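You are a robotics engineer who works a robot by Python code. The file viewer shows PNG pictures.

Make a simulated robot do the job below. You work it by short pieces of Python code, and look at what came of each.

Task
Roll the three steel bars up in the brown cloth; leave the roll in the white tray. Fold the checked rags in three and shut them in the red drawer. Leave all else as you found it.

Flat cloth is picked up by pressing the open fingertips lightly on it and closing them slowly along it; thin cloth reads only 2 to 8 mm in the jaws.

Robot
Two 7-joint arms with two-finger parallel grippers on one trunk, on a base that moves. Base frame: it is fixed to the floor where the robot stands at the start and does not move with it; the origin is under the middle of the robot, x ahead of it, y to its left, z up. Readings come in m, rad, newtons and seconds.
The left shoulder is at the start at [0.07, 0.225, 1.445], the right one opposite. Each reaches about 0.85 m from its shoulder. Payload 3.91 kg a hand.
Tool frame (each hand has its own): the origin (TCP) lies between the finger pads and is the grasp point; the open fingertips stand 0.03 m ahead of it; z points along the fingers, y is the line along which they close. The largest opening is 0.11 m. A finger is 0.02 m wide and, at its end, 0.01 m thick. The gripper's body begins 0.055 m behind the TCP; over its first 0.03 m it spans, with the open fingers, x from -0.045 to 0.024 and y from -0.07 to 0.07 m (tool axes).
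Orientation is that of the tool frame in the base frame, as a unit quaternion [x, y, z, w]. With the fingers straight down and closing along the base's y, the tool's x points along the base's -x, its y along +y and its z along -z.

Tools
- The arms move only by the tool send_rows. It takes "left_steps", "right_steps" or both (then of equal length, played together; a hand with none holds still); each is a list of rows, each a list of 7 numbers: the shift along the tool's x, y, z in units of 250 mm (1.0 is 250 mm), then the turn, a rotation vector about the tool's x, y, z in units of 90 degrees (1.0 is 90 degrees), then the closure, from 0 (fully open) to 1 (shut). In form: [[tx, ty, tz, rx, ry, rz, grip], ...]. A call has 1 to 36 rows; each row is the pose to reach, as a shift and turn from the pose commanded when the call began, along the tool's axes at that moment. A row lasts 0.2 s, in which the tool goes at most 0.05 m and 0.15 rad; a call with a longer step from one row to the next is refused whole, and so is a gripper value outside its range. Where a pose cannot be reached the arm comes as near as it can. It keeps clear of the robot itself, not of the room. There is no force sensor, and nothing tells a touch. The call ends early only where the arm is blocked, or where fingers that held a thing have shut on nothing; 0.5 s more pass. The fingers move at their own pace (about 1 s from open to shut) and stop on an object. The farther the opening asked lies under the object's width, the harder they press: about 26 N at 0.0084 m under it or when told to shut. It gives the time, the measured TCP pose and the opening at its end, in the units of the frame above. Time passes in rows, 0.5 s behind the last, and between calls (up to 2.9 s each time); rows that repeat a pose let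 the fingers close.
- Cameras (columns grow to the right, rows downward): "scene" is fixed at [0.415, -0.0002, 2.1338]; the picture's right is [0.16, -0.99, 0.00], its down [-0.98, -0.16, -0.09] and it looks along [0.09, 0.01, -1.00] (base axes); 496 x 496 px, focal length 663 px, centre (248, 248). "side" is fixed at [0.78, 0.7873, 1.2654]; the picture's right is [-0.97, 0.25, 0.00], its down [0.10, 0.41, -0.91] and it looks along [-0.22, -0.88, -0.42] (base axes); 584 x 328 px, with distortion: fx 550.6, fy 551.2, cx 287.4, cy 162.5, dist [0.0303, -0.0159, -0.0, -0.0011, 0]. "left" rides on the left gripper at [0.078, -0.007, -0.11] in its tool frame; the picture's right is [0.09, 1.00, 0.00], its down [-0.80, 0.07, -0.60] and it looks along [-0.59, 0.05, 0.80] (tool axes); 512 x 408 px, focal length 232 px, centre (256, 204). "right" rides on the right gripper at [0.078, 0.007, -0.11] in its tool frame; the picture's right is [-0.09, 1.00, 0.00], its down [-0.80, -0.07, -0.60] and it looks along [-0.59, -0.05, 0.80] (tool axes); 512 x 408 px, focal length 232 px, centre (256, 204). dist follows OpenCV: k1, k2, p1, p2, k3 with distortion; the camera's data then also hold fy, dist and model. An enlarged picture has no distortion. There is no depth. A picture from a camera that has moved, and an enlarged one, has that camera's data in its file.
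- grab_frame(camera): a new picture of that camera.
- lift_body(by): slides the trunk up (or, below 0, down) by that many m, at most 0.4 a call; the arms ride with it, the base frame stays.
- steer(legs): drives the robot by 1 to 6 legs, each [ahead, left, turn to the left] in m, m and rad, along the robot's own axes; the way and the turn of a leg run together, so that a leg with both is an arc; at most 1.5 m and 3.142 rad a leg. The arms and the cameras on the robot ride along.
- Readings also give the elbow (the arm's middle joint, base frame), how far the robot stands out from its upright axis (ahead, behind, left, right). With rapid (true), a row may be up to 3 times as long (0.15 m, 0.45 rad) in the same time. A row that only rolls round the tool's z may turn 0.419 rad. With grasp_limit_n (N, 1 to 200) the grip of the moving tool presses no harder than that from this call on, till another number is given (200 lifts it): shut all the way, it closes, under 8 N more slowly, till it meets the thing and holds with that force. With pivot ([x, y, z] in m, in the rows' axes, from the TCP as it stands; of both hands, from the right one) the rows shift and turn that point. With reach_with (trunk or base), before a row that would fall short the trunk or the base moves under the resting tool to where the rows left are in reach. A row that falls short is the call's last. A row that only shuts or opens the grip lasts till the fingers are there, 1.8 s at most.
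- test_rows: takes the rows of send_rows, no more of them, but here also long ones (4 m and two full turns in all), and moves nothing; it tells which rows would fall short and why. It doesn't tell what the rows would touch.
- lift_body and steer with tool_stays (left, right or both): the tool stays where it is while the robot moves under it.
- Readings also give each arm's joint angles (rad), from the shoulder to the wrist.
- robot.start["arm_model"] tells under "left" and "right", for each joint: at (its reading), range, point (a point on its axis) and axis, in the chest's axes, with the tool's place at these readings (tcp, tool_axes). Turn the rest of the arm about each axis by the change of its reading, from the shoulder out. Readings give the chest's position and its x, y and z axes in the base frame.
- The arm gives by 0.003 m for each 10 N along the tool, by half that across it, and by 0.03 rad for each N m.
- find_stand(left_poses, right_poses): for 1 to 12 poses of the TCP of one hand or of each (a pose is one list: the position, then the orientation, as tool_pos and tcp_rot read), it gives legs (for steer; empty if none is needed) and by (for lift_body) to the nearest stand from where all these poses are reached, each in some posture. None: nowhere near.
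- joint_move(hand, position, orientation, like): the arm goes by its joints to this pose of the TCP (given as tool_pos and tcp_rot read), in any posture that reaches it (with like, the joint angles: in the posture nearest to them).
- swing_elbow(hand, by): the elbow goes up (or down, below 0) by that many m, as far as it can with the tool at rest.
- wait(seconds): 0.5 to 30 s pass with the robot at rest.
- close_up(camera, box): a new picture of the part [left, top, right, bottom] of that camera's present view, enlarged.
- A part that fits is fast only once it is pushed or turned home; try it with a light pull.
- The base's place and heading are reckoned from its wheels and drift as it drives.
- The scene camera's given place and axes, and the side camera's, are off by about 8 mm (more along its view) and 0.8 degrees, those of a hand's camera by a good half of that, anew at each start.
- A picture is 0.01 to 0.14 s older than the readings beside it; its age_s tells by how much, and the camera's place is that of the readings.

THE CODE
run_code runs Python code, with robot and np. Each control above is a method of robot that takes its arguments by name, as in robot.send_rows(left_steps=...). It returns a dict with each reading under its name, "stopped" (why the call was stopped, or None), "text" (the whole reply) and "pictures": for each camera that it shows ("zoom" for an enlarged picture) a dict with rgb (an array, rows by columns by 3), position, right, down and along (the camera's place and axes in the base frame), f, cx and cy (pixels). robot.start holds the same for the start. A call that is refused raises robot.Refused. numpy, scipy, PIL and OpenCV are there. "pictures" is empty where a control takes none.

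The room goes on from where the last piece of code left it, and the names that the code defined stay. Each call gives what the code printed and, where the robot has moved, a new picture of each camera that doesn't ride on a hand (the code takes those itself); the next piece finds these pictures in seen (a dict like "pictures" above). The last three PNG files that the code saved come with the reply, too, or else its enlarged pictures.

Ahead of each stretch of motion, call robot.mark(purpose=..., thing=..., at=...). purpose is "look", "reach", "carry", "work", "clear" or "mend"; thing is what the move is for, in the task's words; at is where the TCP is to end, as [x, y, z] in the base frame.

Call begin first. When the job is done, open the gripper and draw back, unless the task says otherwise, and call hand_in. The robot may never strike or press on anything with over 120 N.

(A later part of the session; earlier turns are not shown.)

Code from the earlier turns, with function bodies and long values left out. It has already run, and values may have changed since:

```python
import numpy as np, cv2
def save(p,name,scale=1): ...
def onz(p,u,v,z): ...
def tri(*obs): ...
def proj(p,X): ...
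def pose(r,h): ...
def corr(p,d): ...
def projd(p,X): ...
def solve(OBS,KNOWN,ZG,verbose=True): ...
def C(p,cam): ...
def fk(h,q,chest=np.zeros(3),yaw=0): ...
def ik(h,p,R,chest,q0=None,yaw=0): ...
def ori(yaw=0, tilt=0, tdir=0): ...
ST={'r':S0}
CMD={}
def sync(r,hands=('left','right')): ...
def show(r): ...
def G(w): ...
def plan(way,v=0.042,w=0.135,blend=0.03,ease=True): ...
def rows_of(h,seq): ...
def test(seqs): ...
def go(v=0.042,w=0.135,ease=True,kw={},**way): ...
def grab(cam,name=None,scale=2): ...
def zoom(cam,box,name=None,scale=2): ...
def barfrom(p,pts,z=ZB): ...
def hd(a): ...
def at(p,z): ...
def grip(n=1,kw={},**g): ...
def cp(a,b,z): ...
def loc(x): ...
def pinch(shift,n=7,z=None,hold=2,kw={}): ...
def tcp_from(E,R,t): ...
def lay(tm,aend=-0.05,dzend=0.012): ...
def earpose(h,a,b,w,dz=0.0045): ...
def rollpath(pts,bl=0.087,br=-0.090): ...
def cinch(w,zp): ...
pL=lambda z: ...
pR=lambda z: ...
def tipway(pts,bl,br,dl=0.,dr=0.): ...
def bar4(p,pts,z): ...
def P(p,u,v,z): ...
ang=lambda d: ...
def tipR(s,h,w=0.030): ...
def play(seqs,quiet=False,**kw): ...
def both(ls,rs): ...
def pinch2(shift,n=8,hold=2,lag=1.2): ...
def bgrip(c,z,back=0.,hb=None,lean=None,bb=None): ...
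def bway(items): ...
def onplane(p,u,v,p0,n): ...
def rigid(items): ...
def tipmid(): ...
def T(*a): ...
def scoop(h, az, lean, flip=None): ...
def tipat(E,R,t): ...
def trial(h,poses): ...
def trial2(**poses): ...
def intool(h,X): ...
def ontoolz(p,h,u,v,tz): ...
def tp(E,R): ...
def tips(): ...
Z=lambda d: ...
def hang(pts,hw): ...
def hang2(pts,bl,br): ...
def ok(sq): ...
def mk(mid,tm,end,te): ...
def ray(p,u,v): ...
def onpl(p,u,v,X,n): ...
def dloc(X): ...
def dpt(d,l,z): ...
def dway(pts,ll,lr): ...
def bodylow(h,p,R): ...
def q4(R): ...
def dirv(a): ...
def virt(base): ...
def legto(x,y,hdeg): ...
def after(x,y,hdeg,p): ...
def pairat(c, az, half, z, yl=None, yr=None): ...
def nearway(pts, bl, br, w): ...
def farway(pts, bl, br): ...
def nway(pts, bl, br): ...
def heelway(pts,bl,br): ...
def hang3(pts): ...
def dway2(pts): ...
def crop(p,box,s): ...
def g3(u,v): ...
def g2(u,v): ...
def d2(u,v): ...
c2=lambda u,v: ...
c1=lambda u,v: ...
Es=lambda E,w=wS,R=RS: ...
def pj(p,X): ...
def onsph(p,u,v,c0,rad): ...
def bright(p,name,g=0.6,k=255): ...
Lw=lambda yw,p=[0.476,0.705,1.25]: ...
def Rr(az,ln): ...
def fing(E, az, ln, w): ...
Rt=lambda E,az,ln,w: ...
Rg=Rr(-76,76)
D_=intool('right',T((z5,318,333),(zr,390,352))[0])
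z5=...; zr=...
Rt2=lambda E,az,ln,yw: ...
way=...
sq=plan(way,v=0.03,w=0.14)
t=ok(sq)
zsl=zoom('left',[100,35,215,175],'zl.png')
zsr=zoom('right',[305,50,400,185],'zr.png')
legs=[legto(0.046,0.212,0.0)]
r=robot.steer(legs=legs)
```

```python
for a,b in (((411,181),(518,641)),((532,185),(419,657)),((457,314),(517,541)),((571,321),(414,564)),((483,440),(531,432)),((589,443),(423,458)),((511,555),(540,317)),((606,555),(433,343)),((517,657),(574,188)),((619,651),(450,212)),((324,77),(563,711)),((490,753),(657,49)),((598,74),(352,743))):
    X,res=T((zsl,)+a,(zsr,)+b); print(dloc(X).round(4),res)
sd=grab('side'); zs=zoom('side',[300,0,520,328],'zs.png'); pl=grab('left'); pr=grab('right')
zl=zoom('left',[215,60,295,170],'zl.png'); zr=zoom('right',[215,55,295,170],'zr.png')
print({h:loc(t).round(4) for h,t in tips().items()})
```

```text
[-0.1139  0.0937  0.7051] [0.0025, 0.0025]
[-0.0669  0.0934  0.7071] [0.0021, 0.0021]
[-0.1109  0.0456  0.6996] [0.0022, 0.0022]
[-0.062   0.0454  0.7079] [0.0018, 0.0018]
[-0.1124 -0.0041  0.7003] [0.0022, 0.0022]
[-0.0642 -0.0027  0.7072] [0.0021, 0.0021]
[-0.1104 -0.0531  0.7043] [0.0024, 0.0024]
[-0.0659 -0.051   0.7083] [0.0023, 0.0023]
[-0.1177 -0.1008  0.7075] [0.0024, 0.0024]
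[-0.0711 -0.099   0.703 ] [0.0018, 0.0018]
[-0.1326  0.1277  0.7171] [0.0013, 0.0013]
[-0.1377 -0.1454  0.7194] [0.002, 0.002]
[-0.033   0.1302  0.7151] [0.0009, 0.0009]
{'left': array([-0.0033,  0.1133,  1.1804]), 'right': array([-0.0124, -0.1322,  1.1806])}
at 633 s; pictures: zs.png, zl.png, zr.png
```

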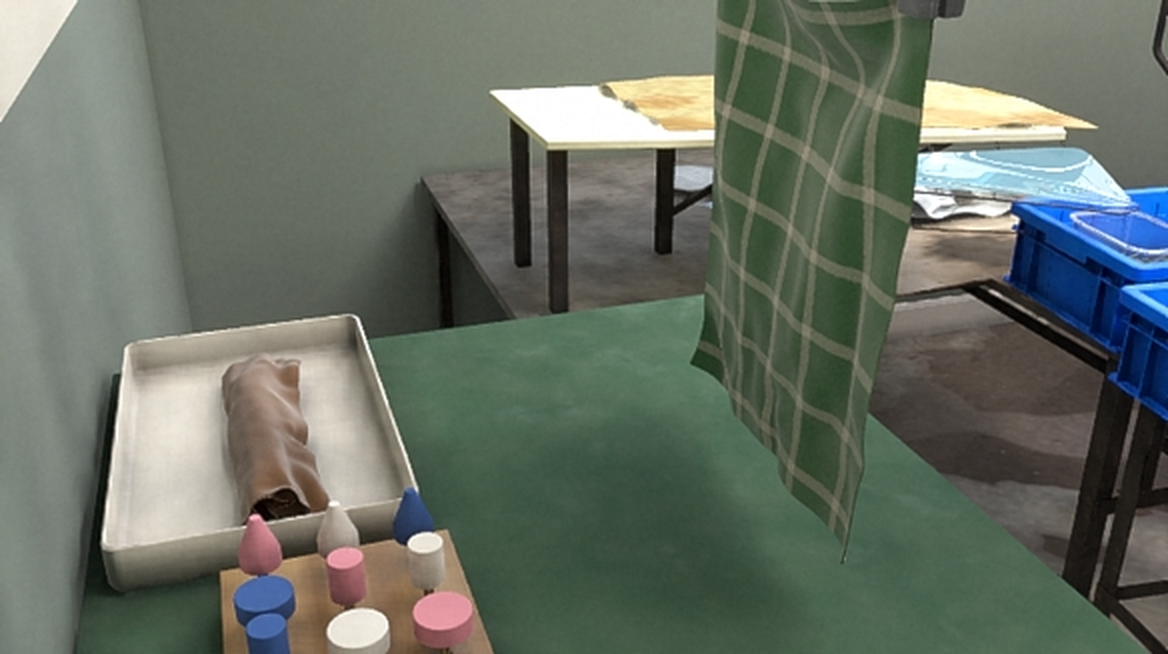

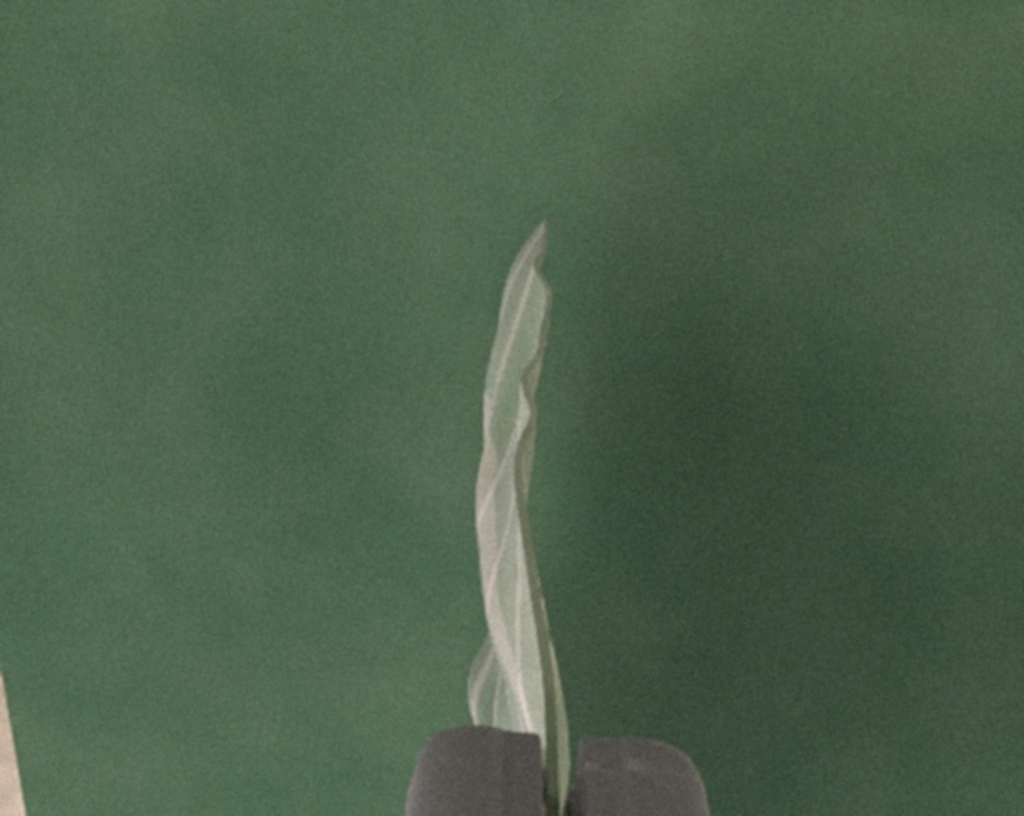

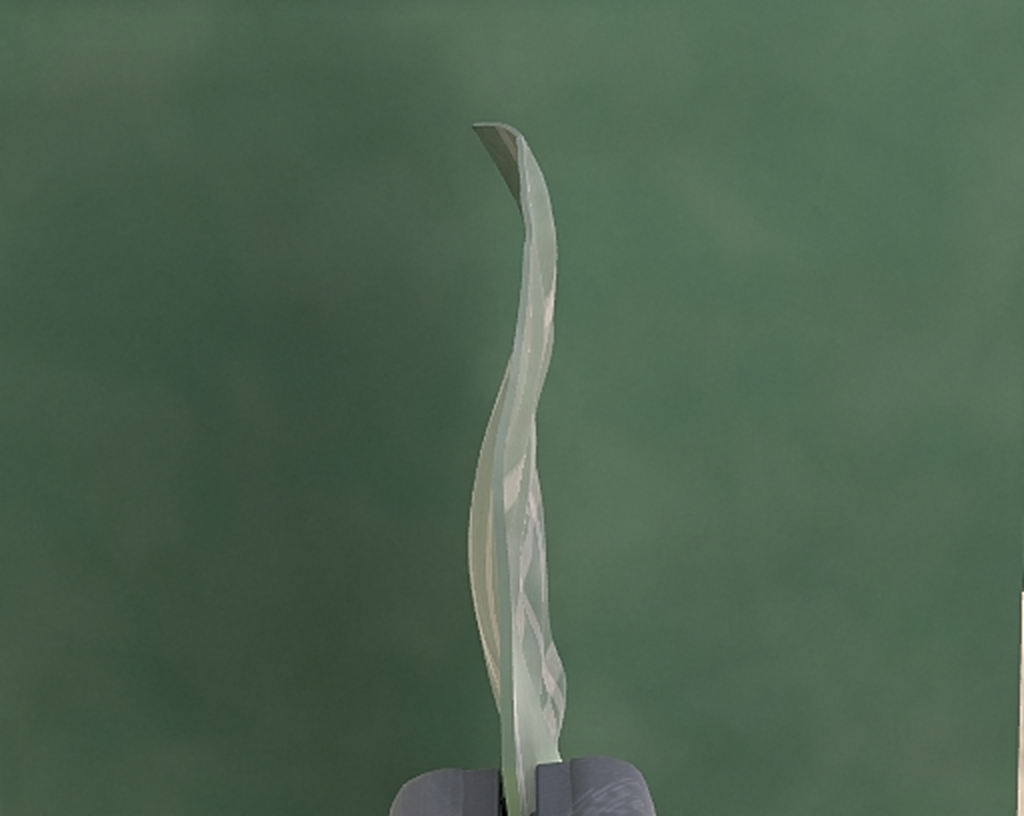

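```python
for a,b in (((zs,843,565),(zl,545,218)),((zs,692,363),(zr,472,125))):
    X,res=T(a,b); print(loc(X).round(4),res)
pts=[(0.09,0.345,0),(0.140,0.320,0),(0.125,0.294,0),(0.02,0.193,-10),(-0.09,0.088,-18),(-0.137,0.048,-20)]
way=hang(pts,0.125)
sq=plan(way,v=[0.03,0.02,0.018,0.028,0.028,0.02])
print(ok(sq))
```

```text
[0.0005 0.1051 0.8713] [0.0006, 0.0006]
[-0.0079 -0.1558  0.8758] [0.0037, 0.0037]
ok 24
at 633 s; pictures: scene, side
```

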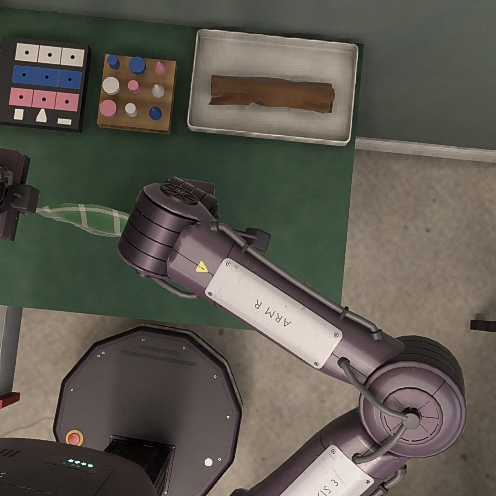

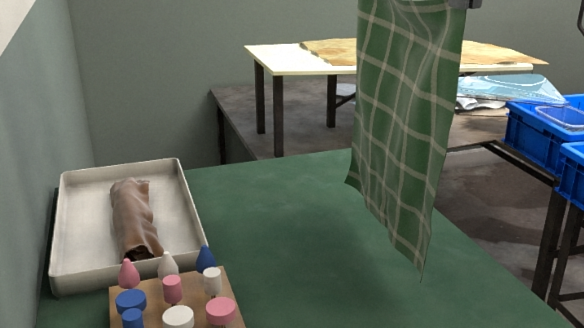

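```python
pts=[((0.09,0.09),(0.348,0.342),0,(0.130,-0.118),None),((0.140,0.140),(0.323,0.317),0,(0.132,-0.118),None),((0.125,0.125),(0.297,0.291),0,(0.132,-0.118),None),
     ((0.018,0.02),(0.195,0.191),-10,(0.130,-0.120),None),((-0.093,-0.09),(0.089,0.087),-18,(0.129,-0.121),None),((-0.141,-0.137),(0.048,0.048),-20,(0.128,-0.122),None)]
sq=plan(hang3(pts),v=[0.03,0.02,0.018,0.028,0.028,0.02])
t=ok(sq); print(t)
if t.startswith('ok'):
    robot.mark(purpose='carry',thing='green checked rag',at=sq['right'][-1][0].round(3).tolist())
    r=play(sq)
    zs=zoom('side',[170,130,584,328],'zs.png'); s=zoom('scene',[0,110,230,330],'s.png')
```

```text
ok 25
stopped: None t 639.4 base [0.0495, 0.1996, 0.004] chest [0.0532, 0.1981, 1.376]
left [0.3492 0.3326 0.8968] err [-0.0001  0.0013 -0.0004] rot [ 0.2 -0.1 -0.1] w 0.0019 q [ 1.28  0.61 -2.24  2.11 -0.83 -0.96  1.35]
right [0.3649 0.0805 0.8967] err [ 0.0007 -0.0012 -0.0005] rot [-0.   0.2  0. ] w 0.0019 q [ 1.29  0.59 -2.21  2.08 -0.8  -0.91  1.24]
at 640 s; pictures: scene, side, zs.png, s.png
```

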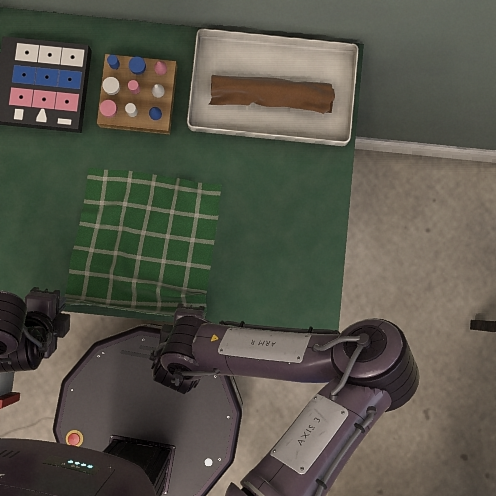

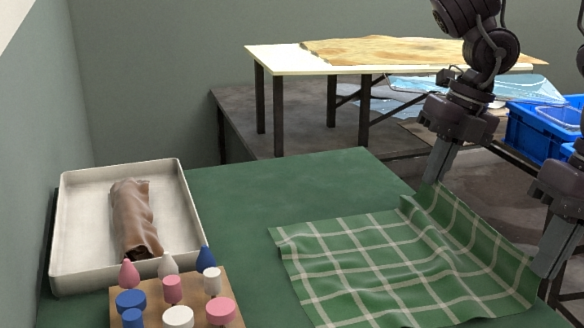

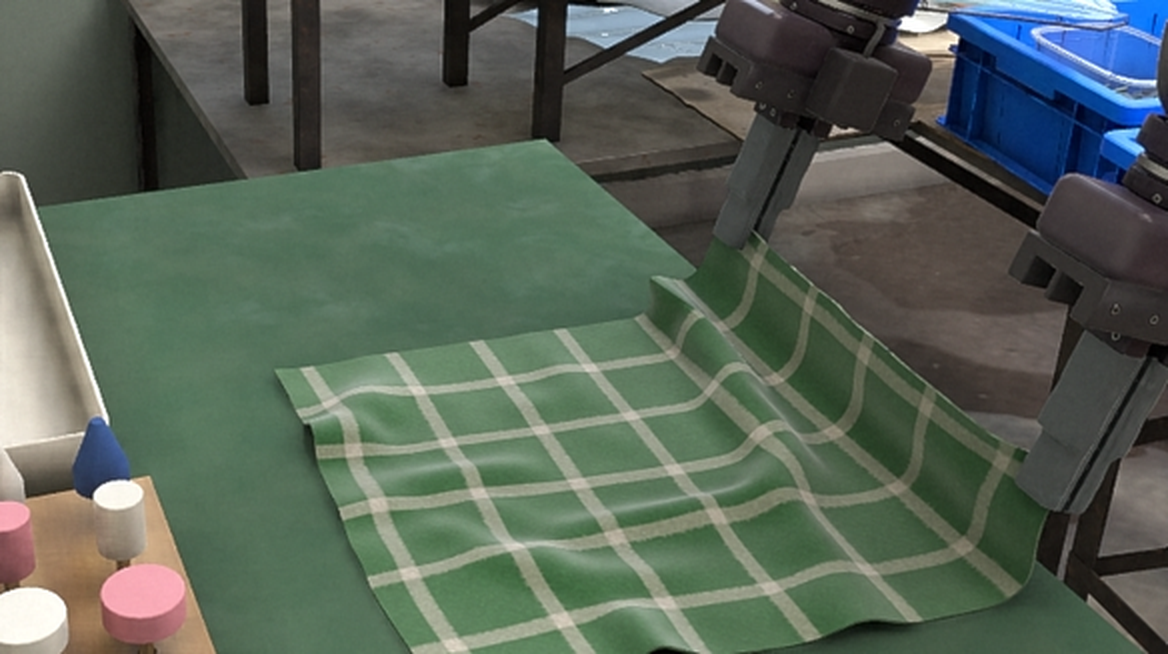

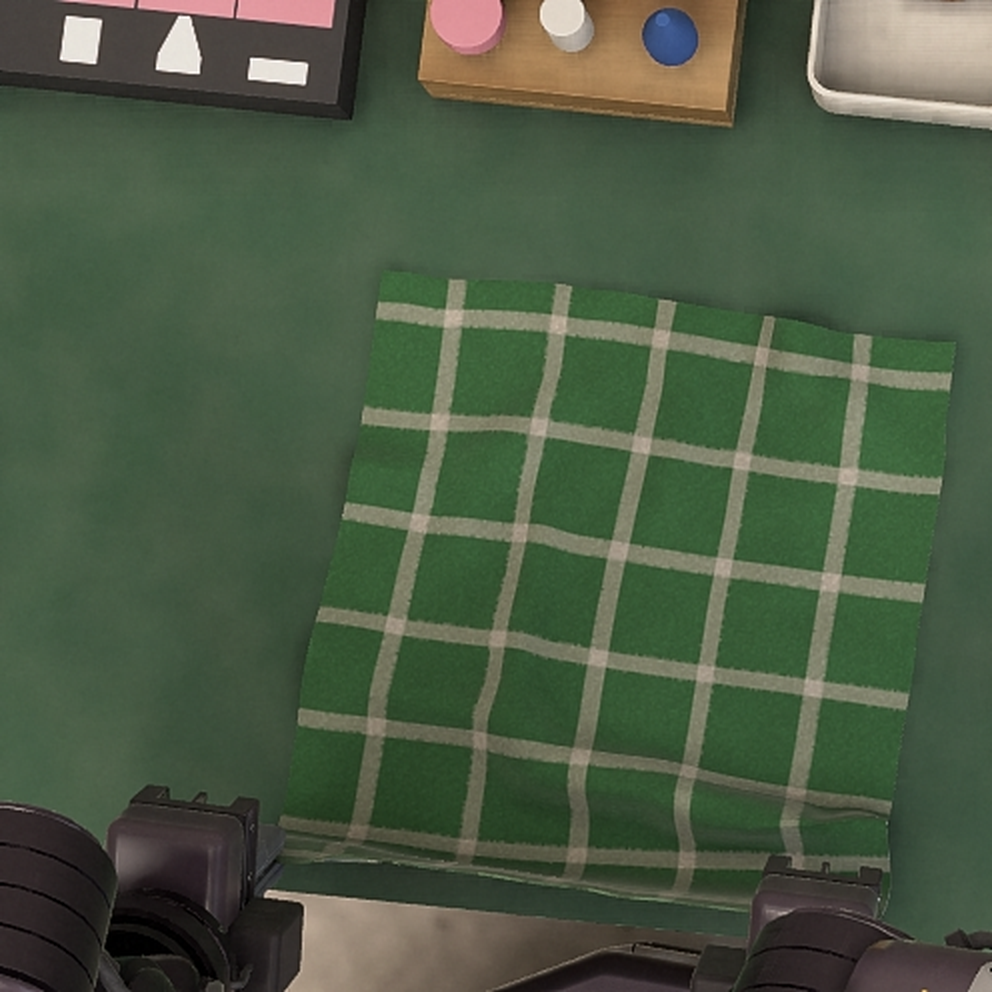

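```python
for nm,u,v in (('FL',382,270),('FR',956,342),('L1',377,311),('L2',362,415),('L3',344,511),('L4',319,613),('L5',298,717),('L6',281,822),('R1',951,382),('R2',940,486),('R3',923,593),('R4',907,700),('R5',890,808),('R6',888,862)):
    print(nm,loc(P(s,u,v,0.822)).round(4))
print('side FR',loc(P(zs,275,369,0.822)).round(4), loc(T((zs,275,369),(s,956,342))[0]).round(4))
print({h:loc(t).round(4) for h,t in tips().items()})
pl=grab('left','l.png'); pr=grab('right','r.png')
```

```text
FL [0.12   0.1203 0.822 ]
FR [ 0.1186 -0.1448  0.822 ]
L1 [0.1009 0.1199 0.822 ]
L2 [0.0525 0.1201 0.822 ]
L3 [0.0078 0.1222 0.822 ]
L4 [-0.0397  0.127   0.822 ]
L5 [-0.0876  0.1298  0.822 ]
L6 [-0.1355  0.1308  0.822 ]
R1 [ 0.1    -0.1448  0.822 ]
R2 [ 0.0518 -0.1457  0.822 ]
R3 [ 0.0022 -0.144   0.822 ]
R4 [-0.0471 -0.1428  0.822 ]
R5 [-0.0965 -0.1412  0.822 ]
R6 [-0.1208 -0.1433  0.822 ]
side FR [ 0.1183 -0.1447  0.822 ] [ 0.1185 -0.1448  0.822 ]
{'left': array([-0.141,  0.128,  0.869]), 'right': array([-0.137, -0.122,  0.869])}
at 640 s; pictures: l.png, r.png
```

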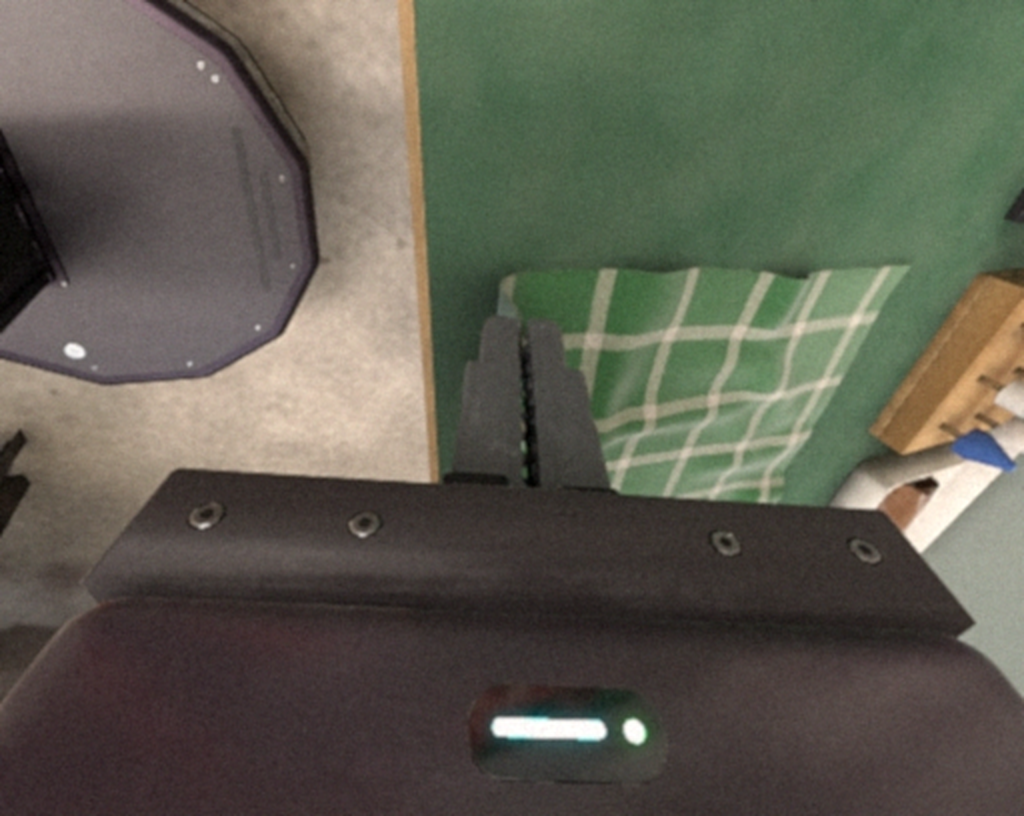

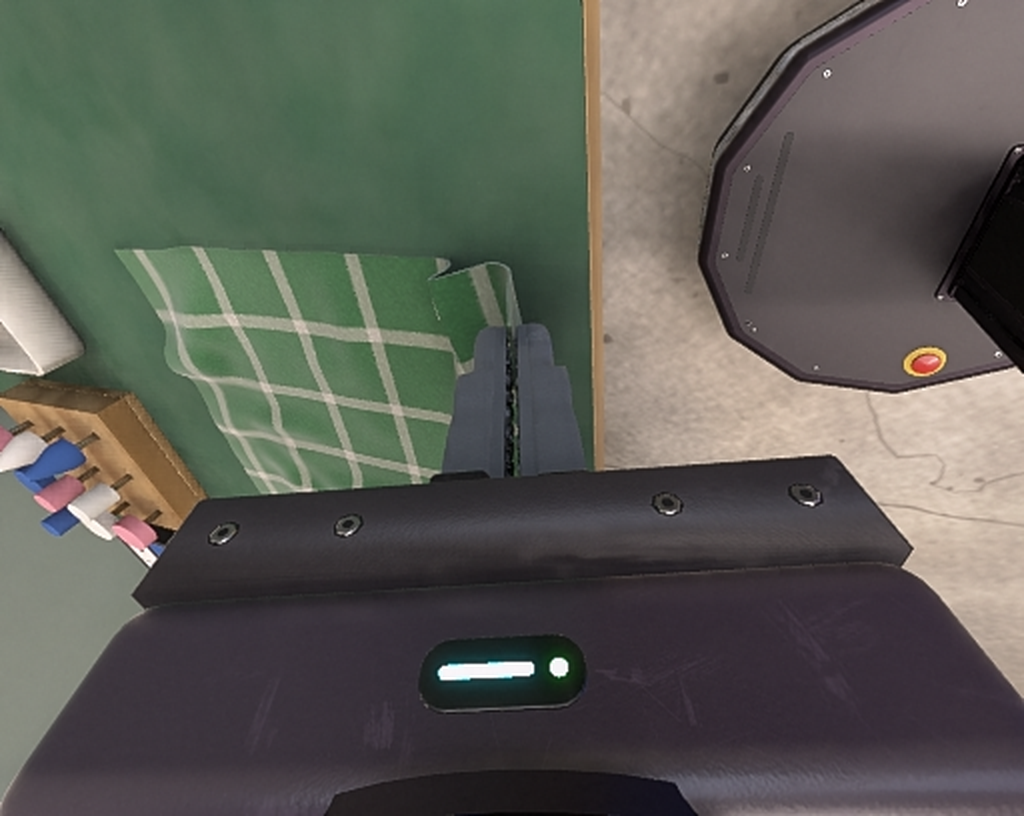

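```python
for nm,u,v in (('FL',910,265),('L1',886,266),('L2',824,270),('L3',768,272),('L4',694,268),('L5',609,268)): print(nm,loc(P(pl,u,v,0.8215)).round(4))
for nm,u,v in (('FR',116,249),('R1',137,249),('R2',197,247),('R3',270,251),('R4',352,254)): print(nm,loc(P(pr,u,v,0.8215)).round(4))
```

```text
FL [0.1212 0.1277 0.8215]
L1 [0.1002 0.128  0.8215]
L2 [0.0513 0.1278 0.8215]
L3 [0.0114 0.1286 0.8215]
L4 [-0.0365  0.1327  0.8215]
L5 [-0.0827  0.1347  0.8215]
FR [ 0.1259 -0.1374  0.8215]
R1 [ 0.1075 -0.1377  0.8215]
R2 [ 0.0586 -0.1398  0.8215]
R3 [ 0.0086 -0.1387  0.8215]
R4 [-0.0408 -0.1383  0.8215]
at 640 s; pictures: none, as the robot has not moved
```

```python
pts=[((-0.156,-0.151),0.074,-26,(0.127,-0.123),None),(-0.122,0.095,-8,(0.126,-0.124),None),(-0.084,0.094,2,(0.125,-0.124),None),(-0.044,0.076,10,(0.124,-0.125),None),(-0.016,0.045,17,(0.123,-0.126),None),(-0.004,0.017,20,(0.123,-0.126),None)]
sq=plan(hang3(pts),v=[0.014,0.02,0.022,0.022,0.02,0.014])
t=ok(sq); print(t)
if t.startswith('ok'):
    robot.mark(purpose='work',thing='green checked rag',at=sq['right'][-1][0].round(3).tolist())
    r=play(sq)
    zs=zoom('side',[170,130,584,328],'zs.png'); pl=grab('left','l.png'); pr=grab('right','r.png')
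```

```text
ok 16
stopped: None t 643.7 base [0.0495, 0.1996, 0.004] chest [0.0555, 0.1985, 1.3764]
left [0.5077 0.3341 0.8658] err [ 0.0008  0.0009 -0.0004] rot [-0.1 -0.1 -0. ] w 0.0019 q [ 1.26  0.24 -2.    0.97 -1.22  0.27  0.81]
right [0.5188 0.083  0.8656] err [ 0.001  -0.0014 -0.0006] rot [-0.3  0.1 -0.1] w 0.0019 q [ 1.25  0.13 -2.02  0.84 -1.25  0.3   0.72]
at 644 s; pictures: scene, side, zs.png, l.png, r.png
```

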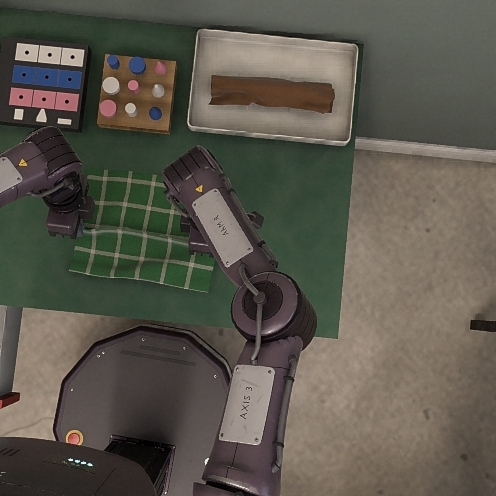

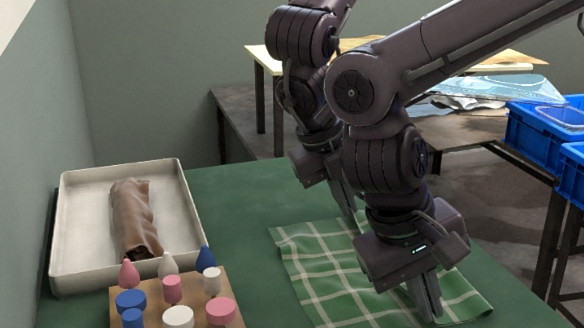

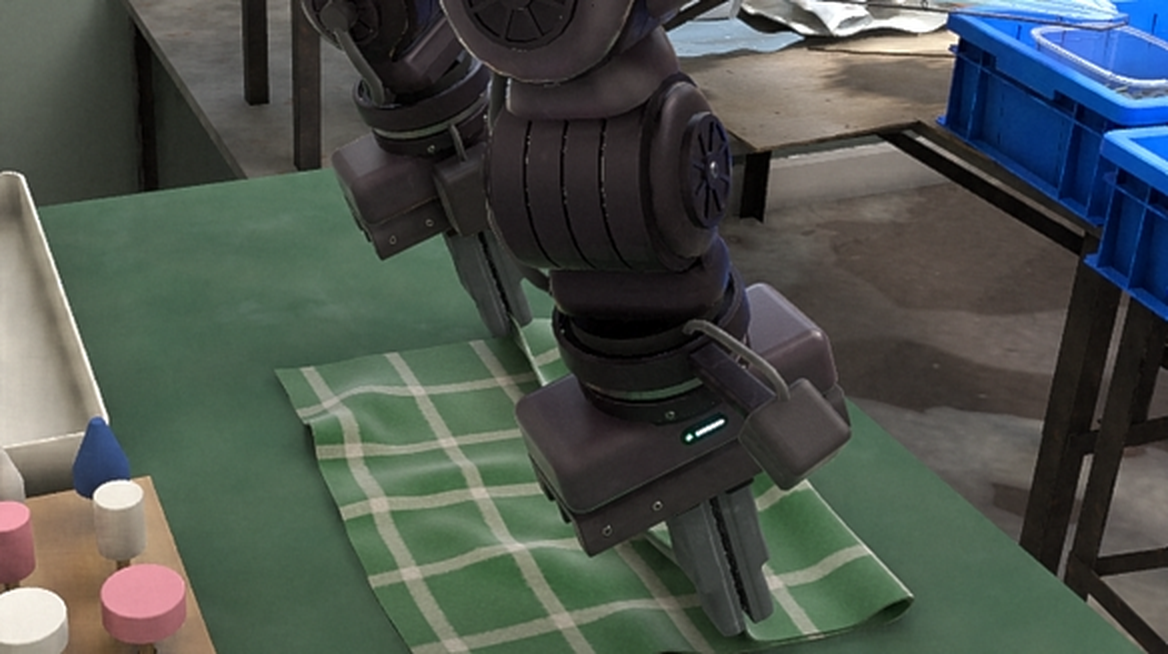

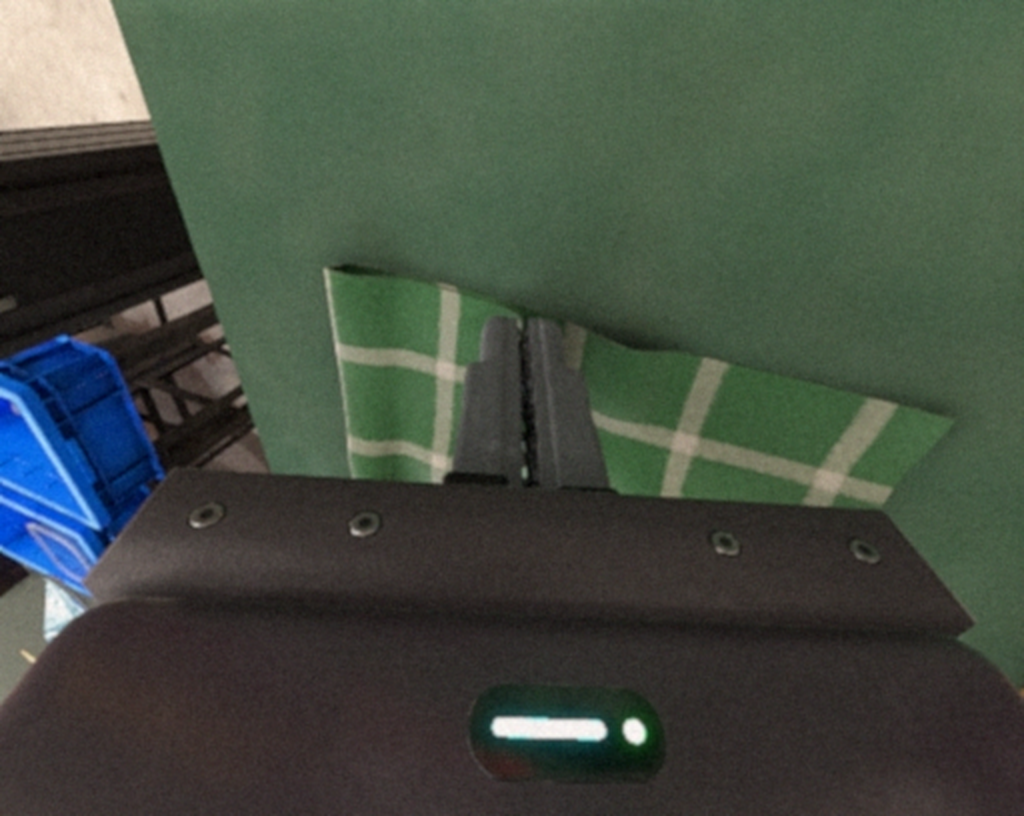

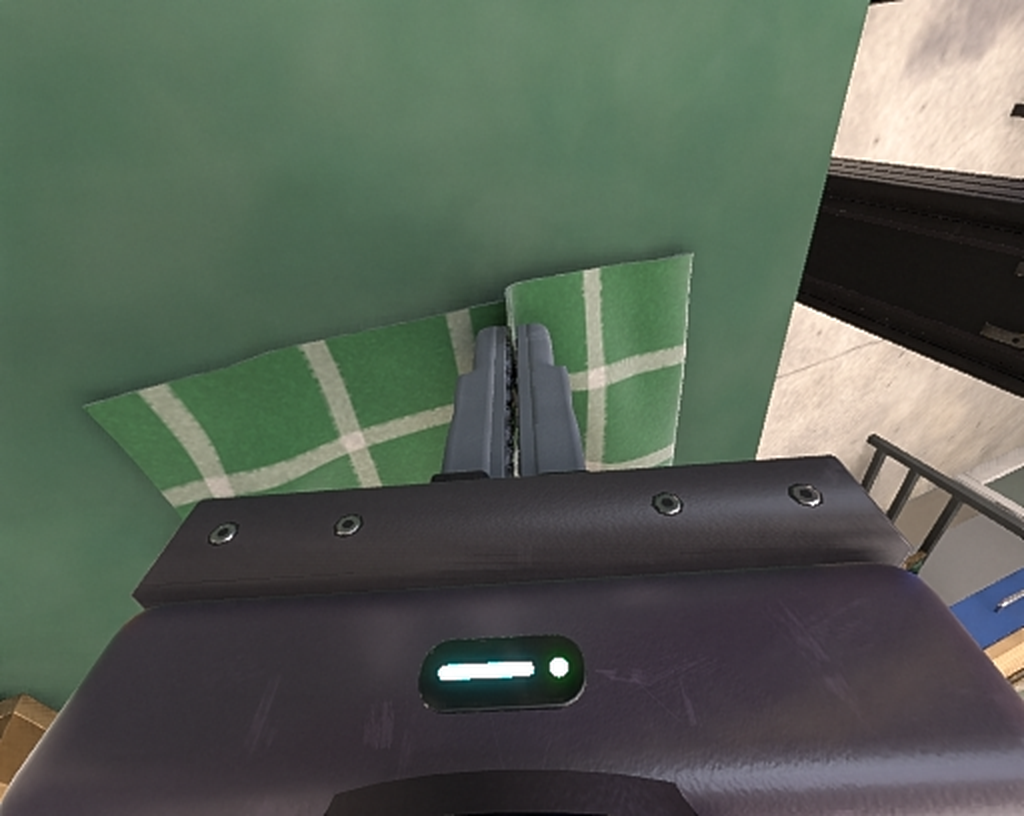

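```python
plF,prF=pl,pr
for nm,u,v,z in (('FL',953,418,0.8215),('L1',881,401,0.8215),('L2',714,360,0.8215),('L3',575,326,0.8215),('creaseL',325,269,0.828),('st6',449,286,0.825)): print(nm,loc(P(pl,u,v,z)).round(4))
for nm,u,v,z in (('FR',83,407,0.8215),('R1',150,387,0.8215),('R2',312,342,0.8215),('R3',456,311,0.8215),('creaseR',692,253,0.828),('st6',591,269,0.825)): print(nm,loc(P(pr,u,v,z)).round(4))
zl=zoom('left',[400,170,512,260],'zl.png'); zr=zoom('right',[20,160,130,260],'zr.png')
```

```text
FL [0.1231 0.1264 0.8215]
L1 [0.1045 0.1263 0.8215]
L2 [0.0566 0.1266 0.8215]
L3 [0.0107 0.1269 0.8215]
creaseL [-0.0846  0.129   0.828 ]
st6 [-0.035   0.1323  0.825 ]
FR [ 0.1259 -0.1378  0.8215]
R1 [ 0.1074 -0.139   0.8215]
R2 [ 0.059  -0.1409  0.8215]
R3 [ 0.0107 -0.1396  0.8215]
creaseR [-0.0812 -0.1429  0.828 ]
st6 [-0.0401 -0.1447  0.825 ]
at 644 s; pictures: zl.png, zr.png
```

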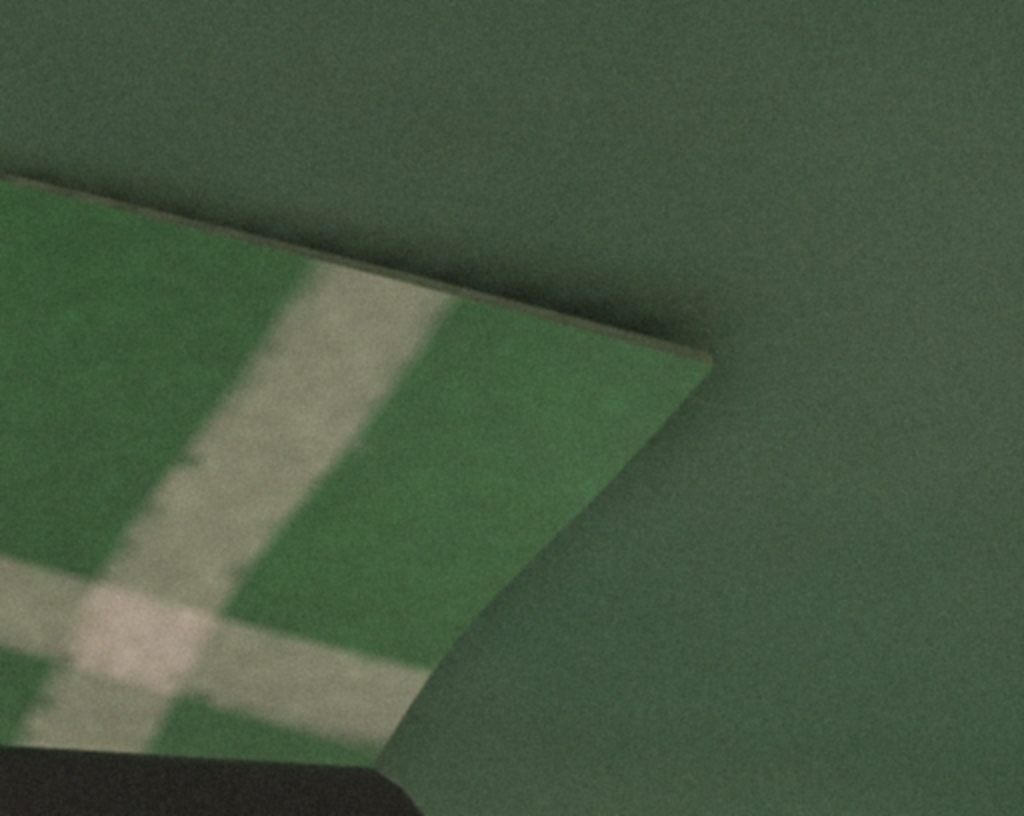

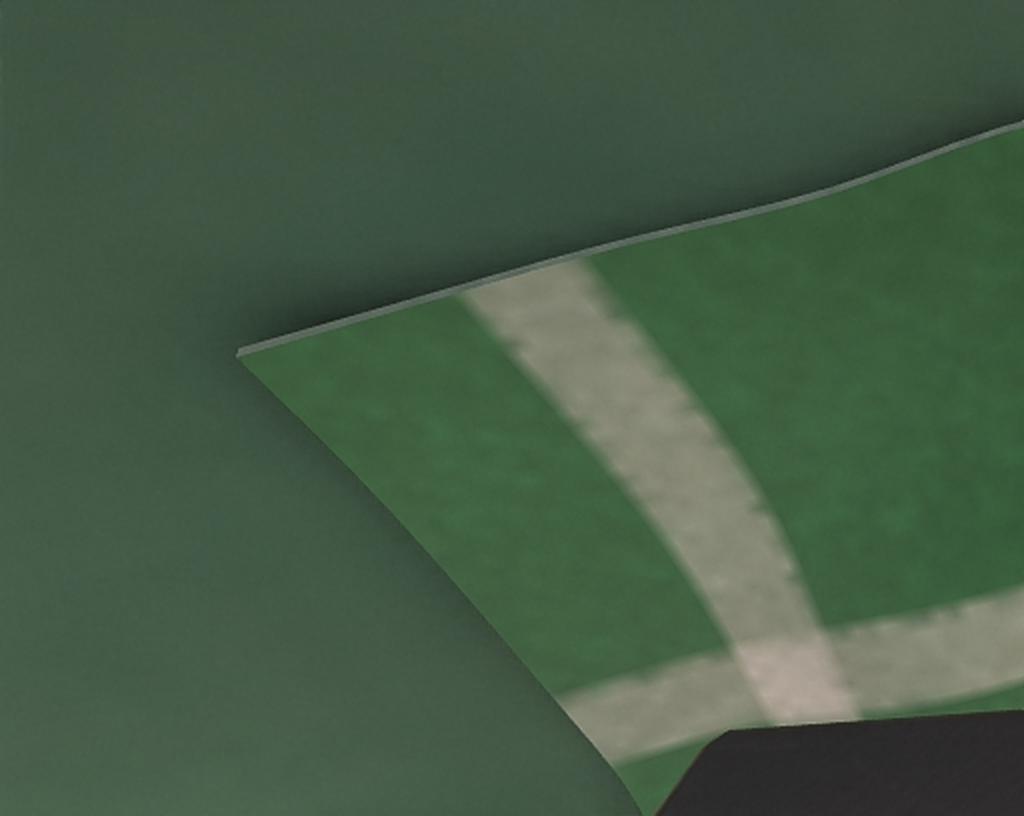

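```python
g=G(0.027)
w1=hang3([(-0.002,0.016,20,(0.123,-0.126),g),(0.012,0.020,17,(0.123,-0.126),g),(0.045,0.032,10,(0.120,-0.126),g)])
w2=nway([((0.1035,0.106),0.845,0,0.027)],0.114,-0.126)
way={h:w1[h]+w2[h] for h in w1}
sq=plan(way,v=[0.01,0.01,0.02,0.025])
# let the jaws open before the hands move off
sq={h:[(CMD[h][0],CMD[h][1],g)]+[(p,R,g) for p,R,_ in sq[h]] for h in sq}
t=ok(sq); print(t)
if t.startswith('ok'):
    robot.mark(purpose='reach',thing='green checked rag',at=sq['right'][-1][0].round(3).tolist())
    r=play(sq)
    pl=grab('left','l.png'); pr=grab('right','r.png'); s=zoom('scene',[0,110,230,330],'s.png')
```

```text
ok 10
stopped: None t 647.5 base [0.0495, 0.1996, 0.004] chest [0.056, 0.1984, 1.3764]
left [0.6183 0.3302 0.8754] err [0.0004 0.0012 0.0004] rot [0.  0.  0.1] w 0.0269 q [ 1.29  0.18 -2.    0.83 -1.03  0.1   0.77]
right [0.6319 0.0881 0.8746] err [ 0.001  -0.0012 -0.0004] rot [-0.2 -0.2 -0.2] w 0.0269 q [ 1.28  0.08 -2.02  0.69 -1.04  0.14  0.68]
at 648 s; pictures: scene, side, l.png, r.png, s.png
```

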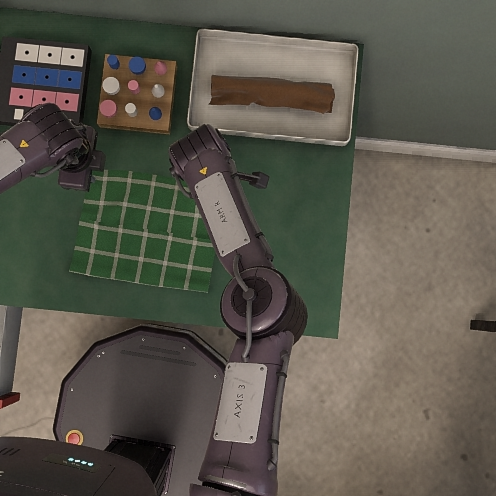

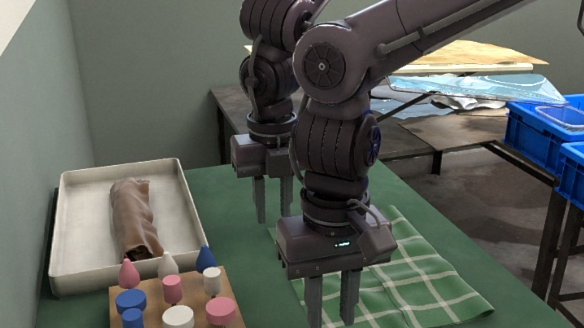

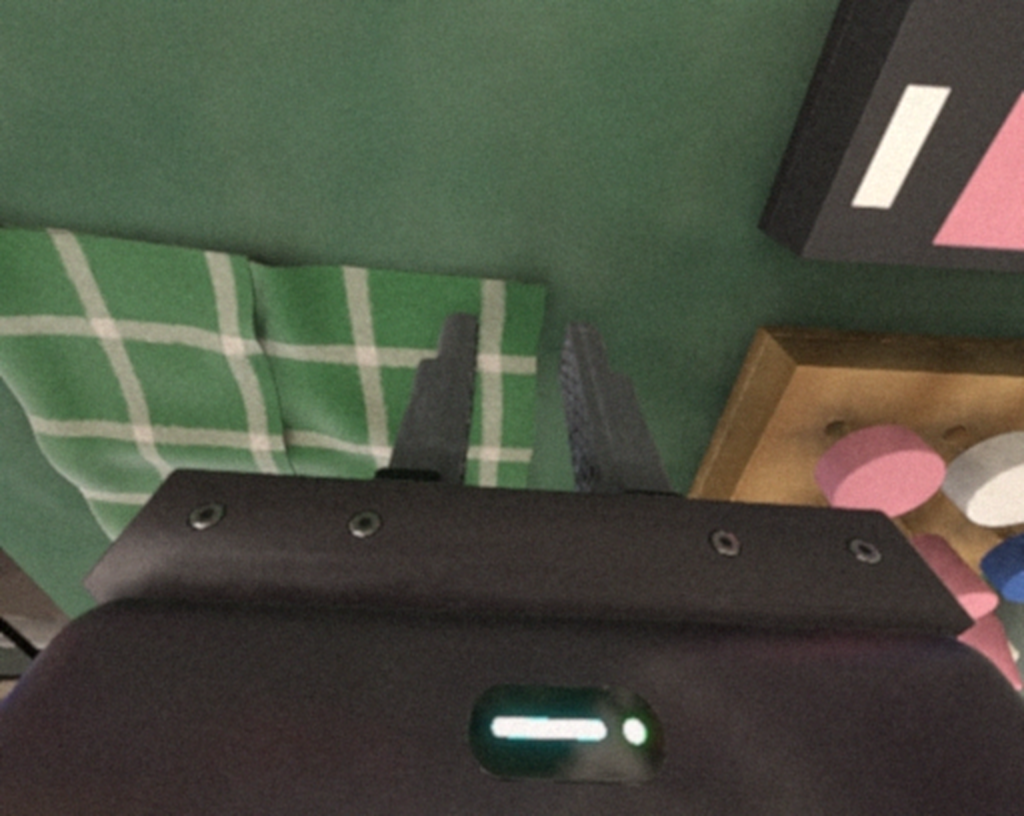

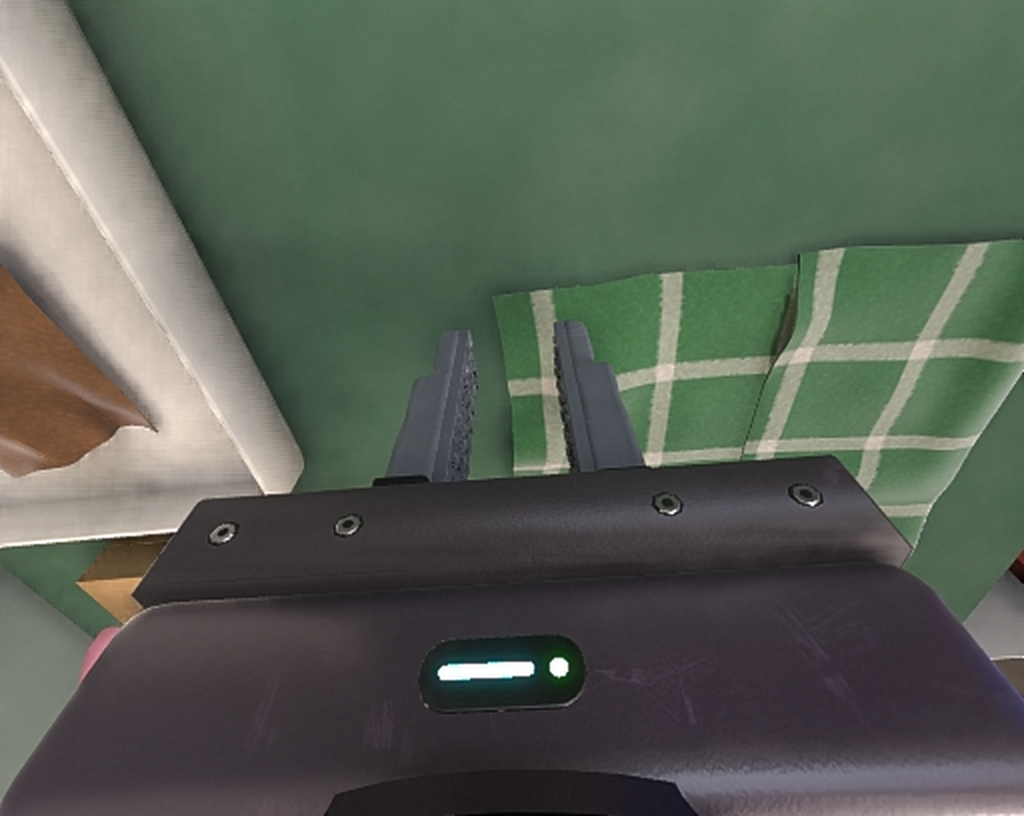

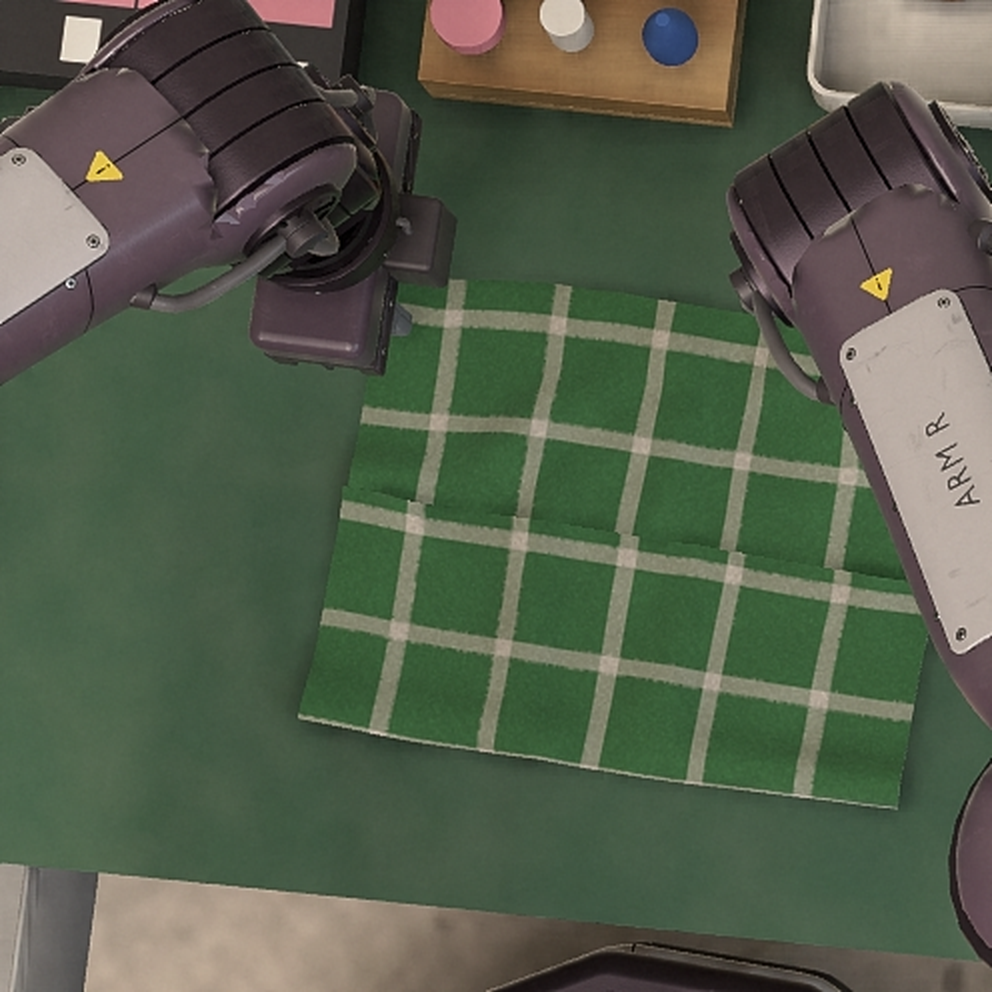

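```python
print('FL',loc(T((pl,545,284),(plF,953,418))[0]).round(4),loc(P(pl,545,284,0.8215)).round(4),loc(P(pl,535,363,0.8215)).round(4))
print('FR',loc(T((pr,494,297),(prF,83,407))[0]).round(4),loc(P(pr,494,297,0.8215)).round(4),loc(P(pr,509,387,0.8215)).round(4))
print('flap L',loc(P(pl,247,257,0.823)).round(4),'flap R',loc(P(pr,800,253,0.823)).round(4))
for nm,u,v in (('flapL',345,486),('flapM',630,536),('flapR',905,579),('crL',299,717),('crR',898,809)): print(nm,loc(P(s,u,v,0.824)).round(4))
print({h:loc(pose(ST['r'],h)[0]).round(4) for h in ('left','right')})
for ti,w in ((-14,0.013),(-47,0.006)):
    way=heelway([((0.0935,0.096),0.8195,ti,w)],0.114,-0.126); print(ti,[ (loc(way[h][0][0]).round(4)) for h in way], 'body low',[min((way[h][0][0]+way[h][0][1].apply([0,y,-0.055]))[2] for y in (-0.07,0.07)).round(4) for h in way])
```

```text
FL [0.1256 0.1247 0.8174] [0.1252 0.1267 0.8215] [0.1255 0.0943 0.8215]
FR [ 0.1267 -0.1372  0.82  ] [ 0.1266 -0.1377  0.8215] [ 0.1251 -0.0971  0.8215]
flap L [0.0237 0.1277 0.823 ] flap R [ 0.0184 -0.1442  0.823 ]
flapL [0.019  0.1228 0.824 ]
flapM [ 0.0119 -0.0087  0.824 ]
flapR [ 0.0074 -0.1352  0.824 ]
crL [-0.0876  0.1289  0.824 ]
crR [-0.0966 -0.1449  0.824 ]
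{'left': array([0.1174, 0.1152, 0.8754]), 'right': array([ 0.1205, -0.1273,  0.8746])}
-14 [array([0.1023, 0.114 , 0.8526]), array([ 0.1048, -0.126 ,  0.8526])] body low [np.float64(0.889), np.float64(0.889)]
-47 [array([0.0804, 0.114 , 0.8495]), array([ 0.0829, -0.126 ,  0.8495])] body low [np.float64(0.8358), np.float64(0.8358)]
at 648 s; pictures: none, as the robot has not moved
```

```python
PA=(0.1045,0.1050); BL,BR=0.1135,-0.1245
sq=plan(nway([(PA,0.826,0,0.027),(PA,0.8197,0,0.027)],BL,BR),v=[0.01,0.005])
w=nway([(PA,0.8197,0,0.027),(PA,0.8197,0,0.0245),(PA,0.8197,0,0.0205),(PA,0.8197,0,0.017),(PA,0.8197,0,0.017)],BL,BR)
gs=[G(x) for x in (0.0235,0.020,0.0165,0.0165,0.0165)]
sq={h:sq[h]+[(p,R,g) for (p,R,_),g in zip(w[h],gs)] for h in sq}
robot.mark(purpose='reach',thing='green checked rag',at=sq['right'][-1][0].round(3).tolist())
r=play(sq)
zl=zoom('left',[200,120,330,224],'zl.png'); zr=zoom('right',[185,120,315,224],'zr.png')
```

```text
stopped: None t 650.7 base [0.0496, 0.1997, 0.004] chest [0.0554, 0.1985, 1.3764]
left [0.6163 0.3289 0.8517] err [0.0024 0.0006 0.002 ] rot [ 0.1 -0.4 -0.1] w 0.0167 q [ 1.24  0.14 -2.01  0.74 -0.99  0.1   0.75]
right [0.6289 0.0897 0.8514] err [ 0.0041 -0.0009  0.0017] rot [-0.2 -0.3 -0.2] w 0.0163 q [ 1.22  0.03 -2.04  0.58 -1.    0.17  0.65]
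at 651 s; pictures: scene, side, zl.png, zr.png
```

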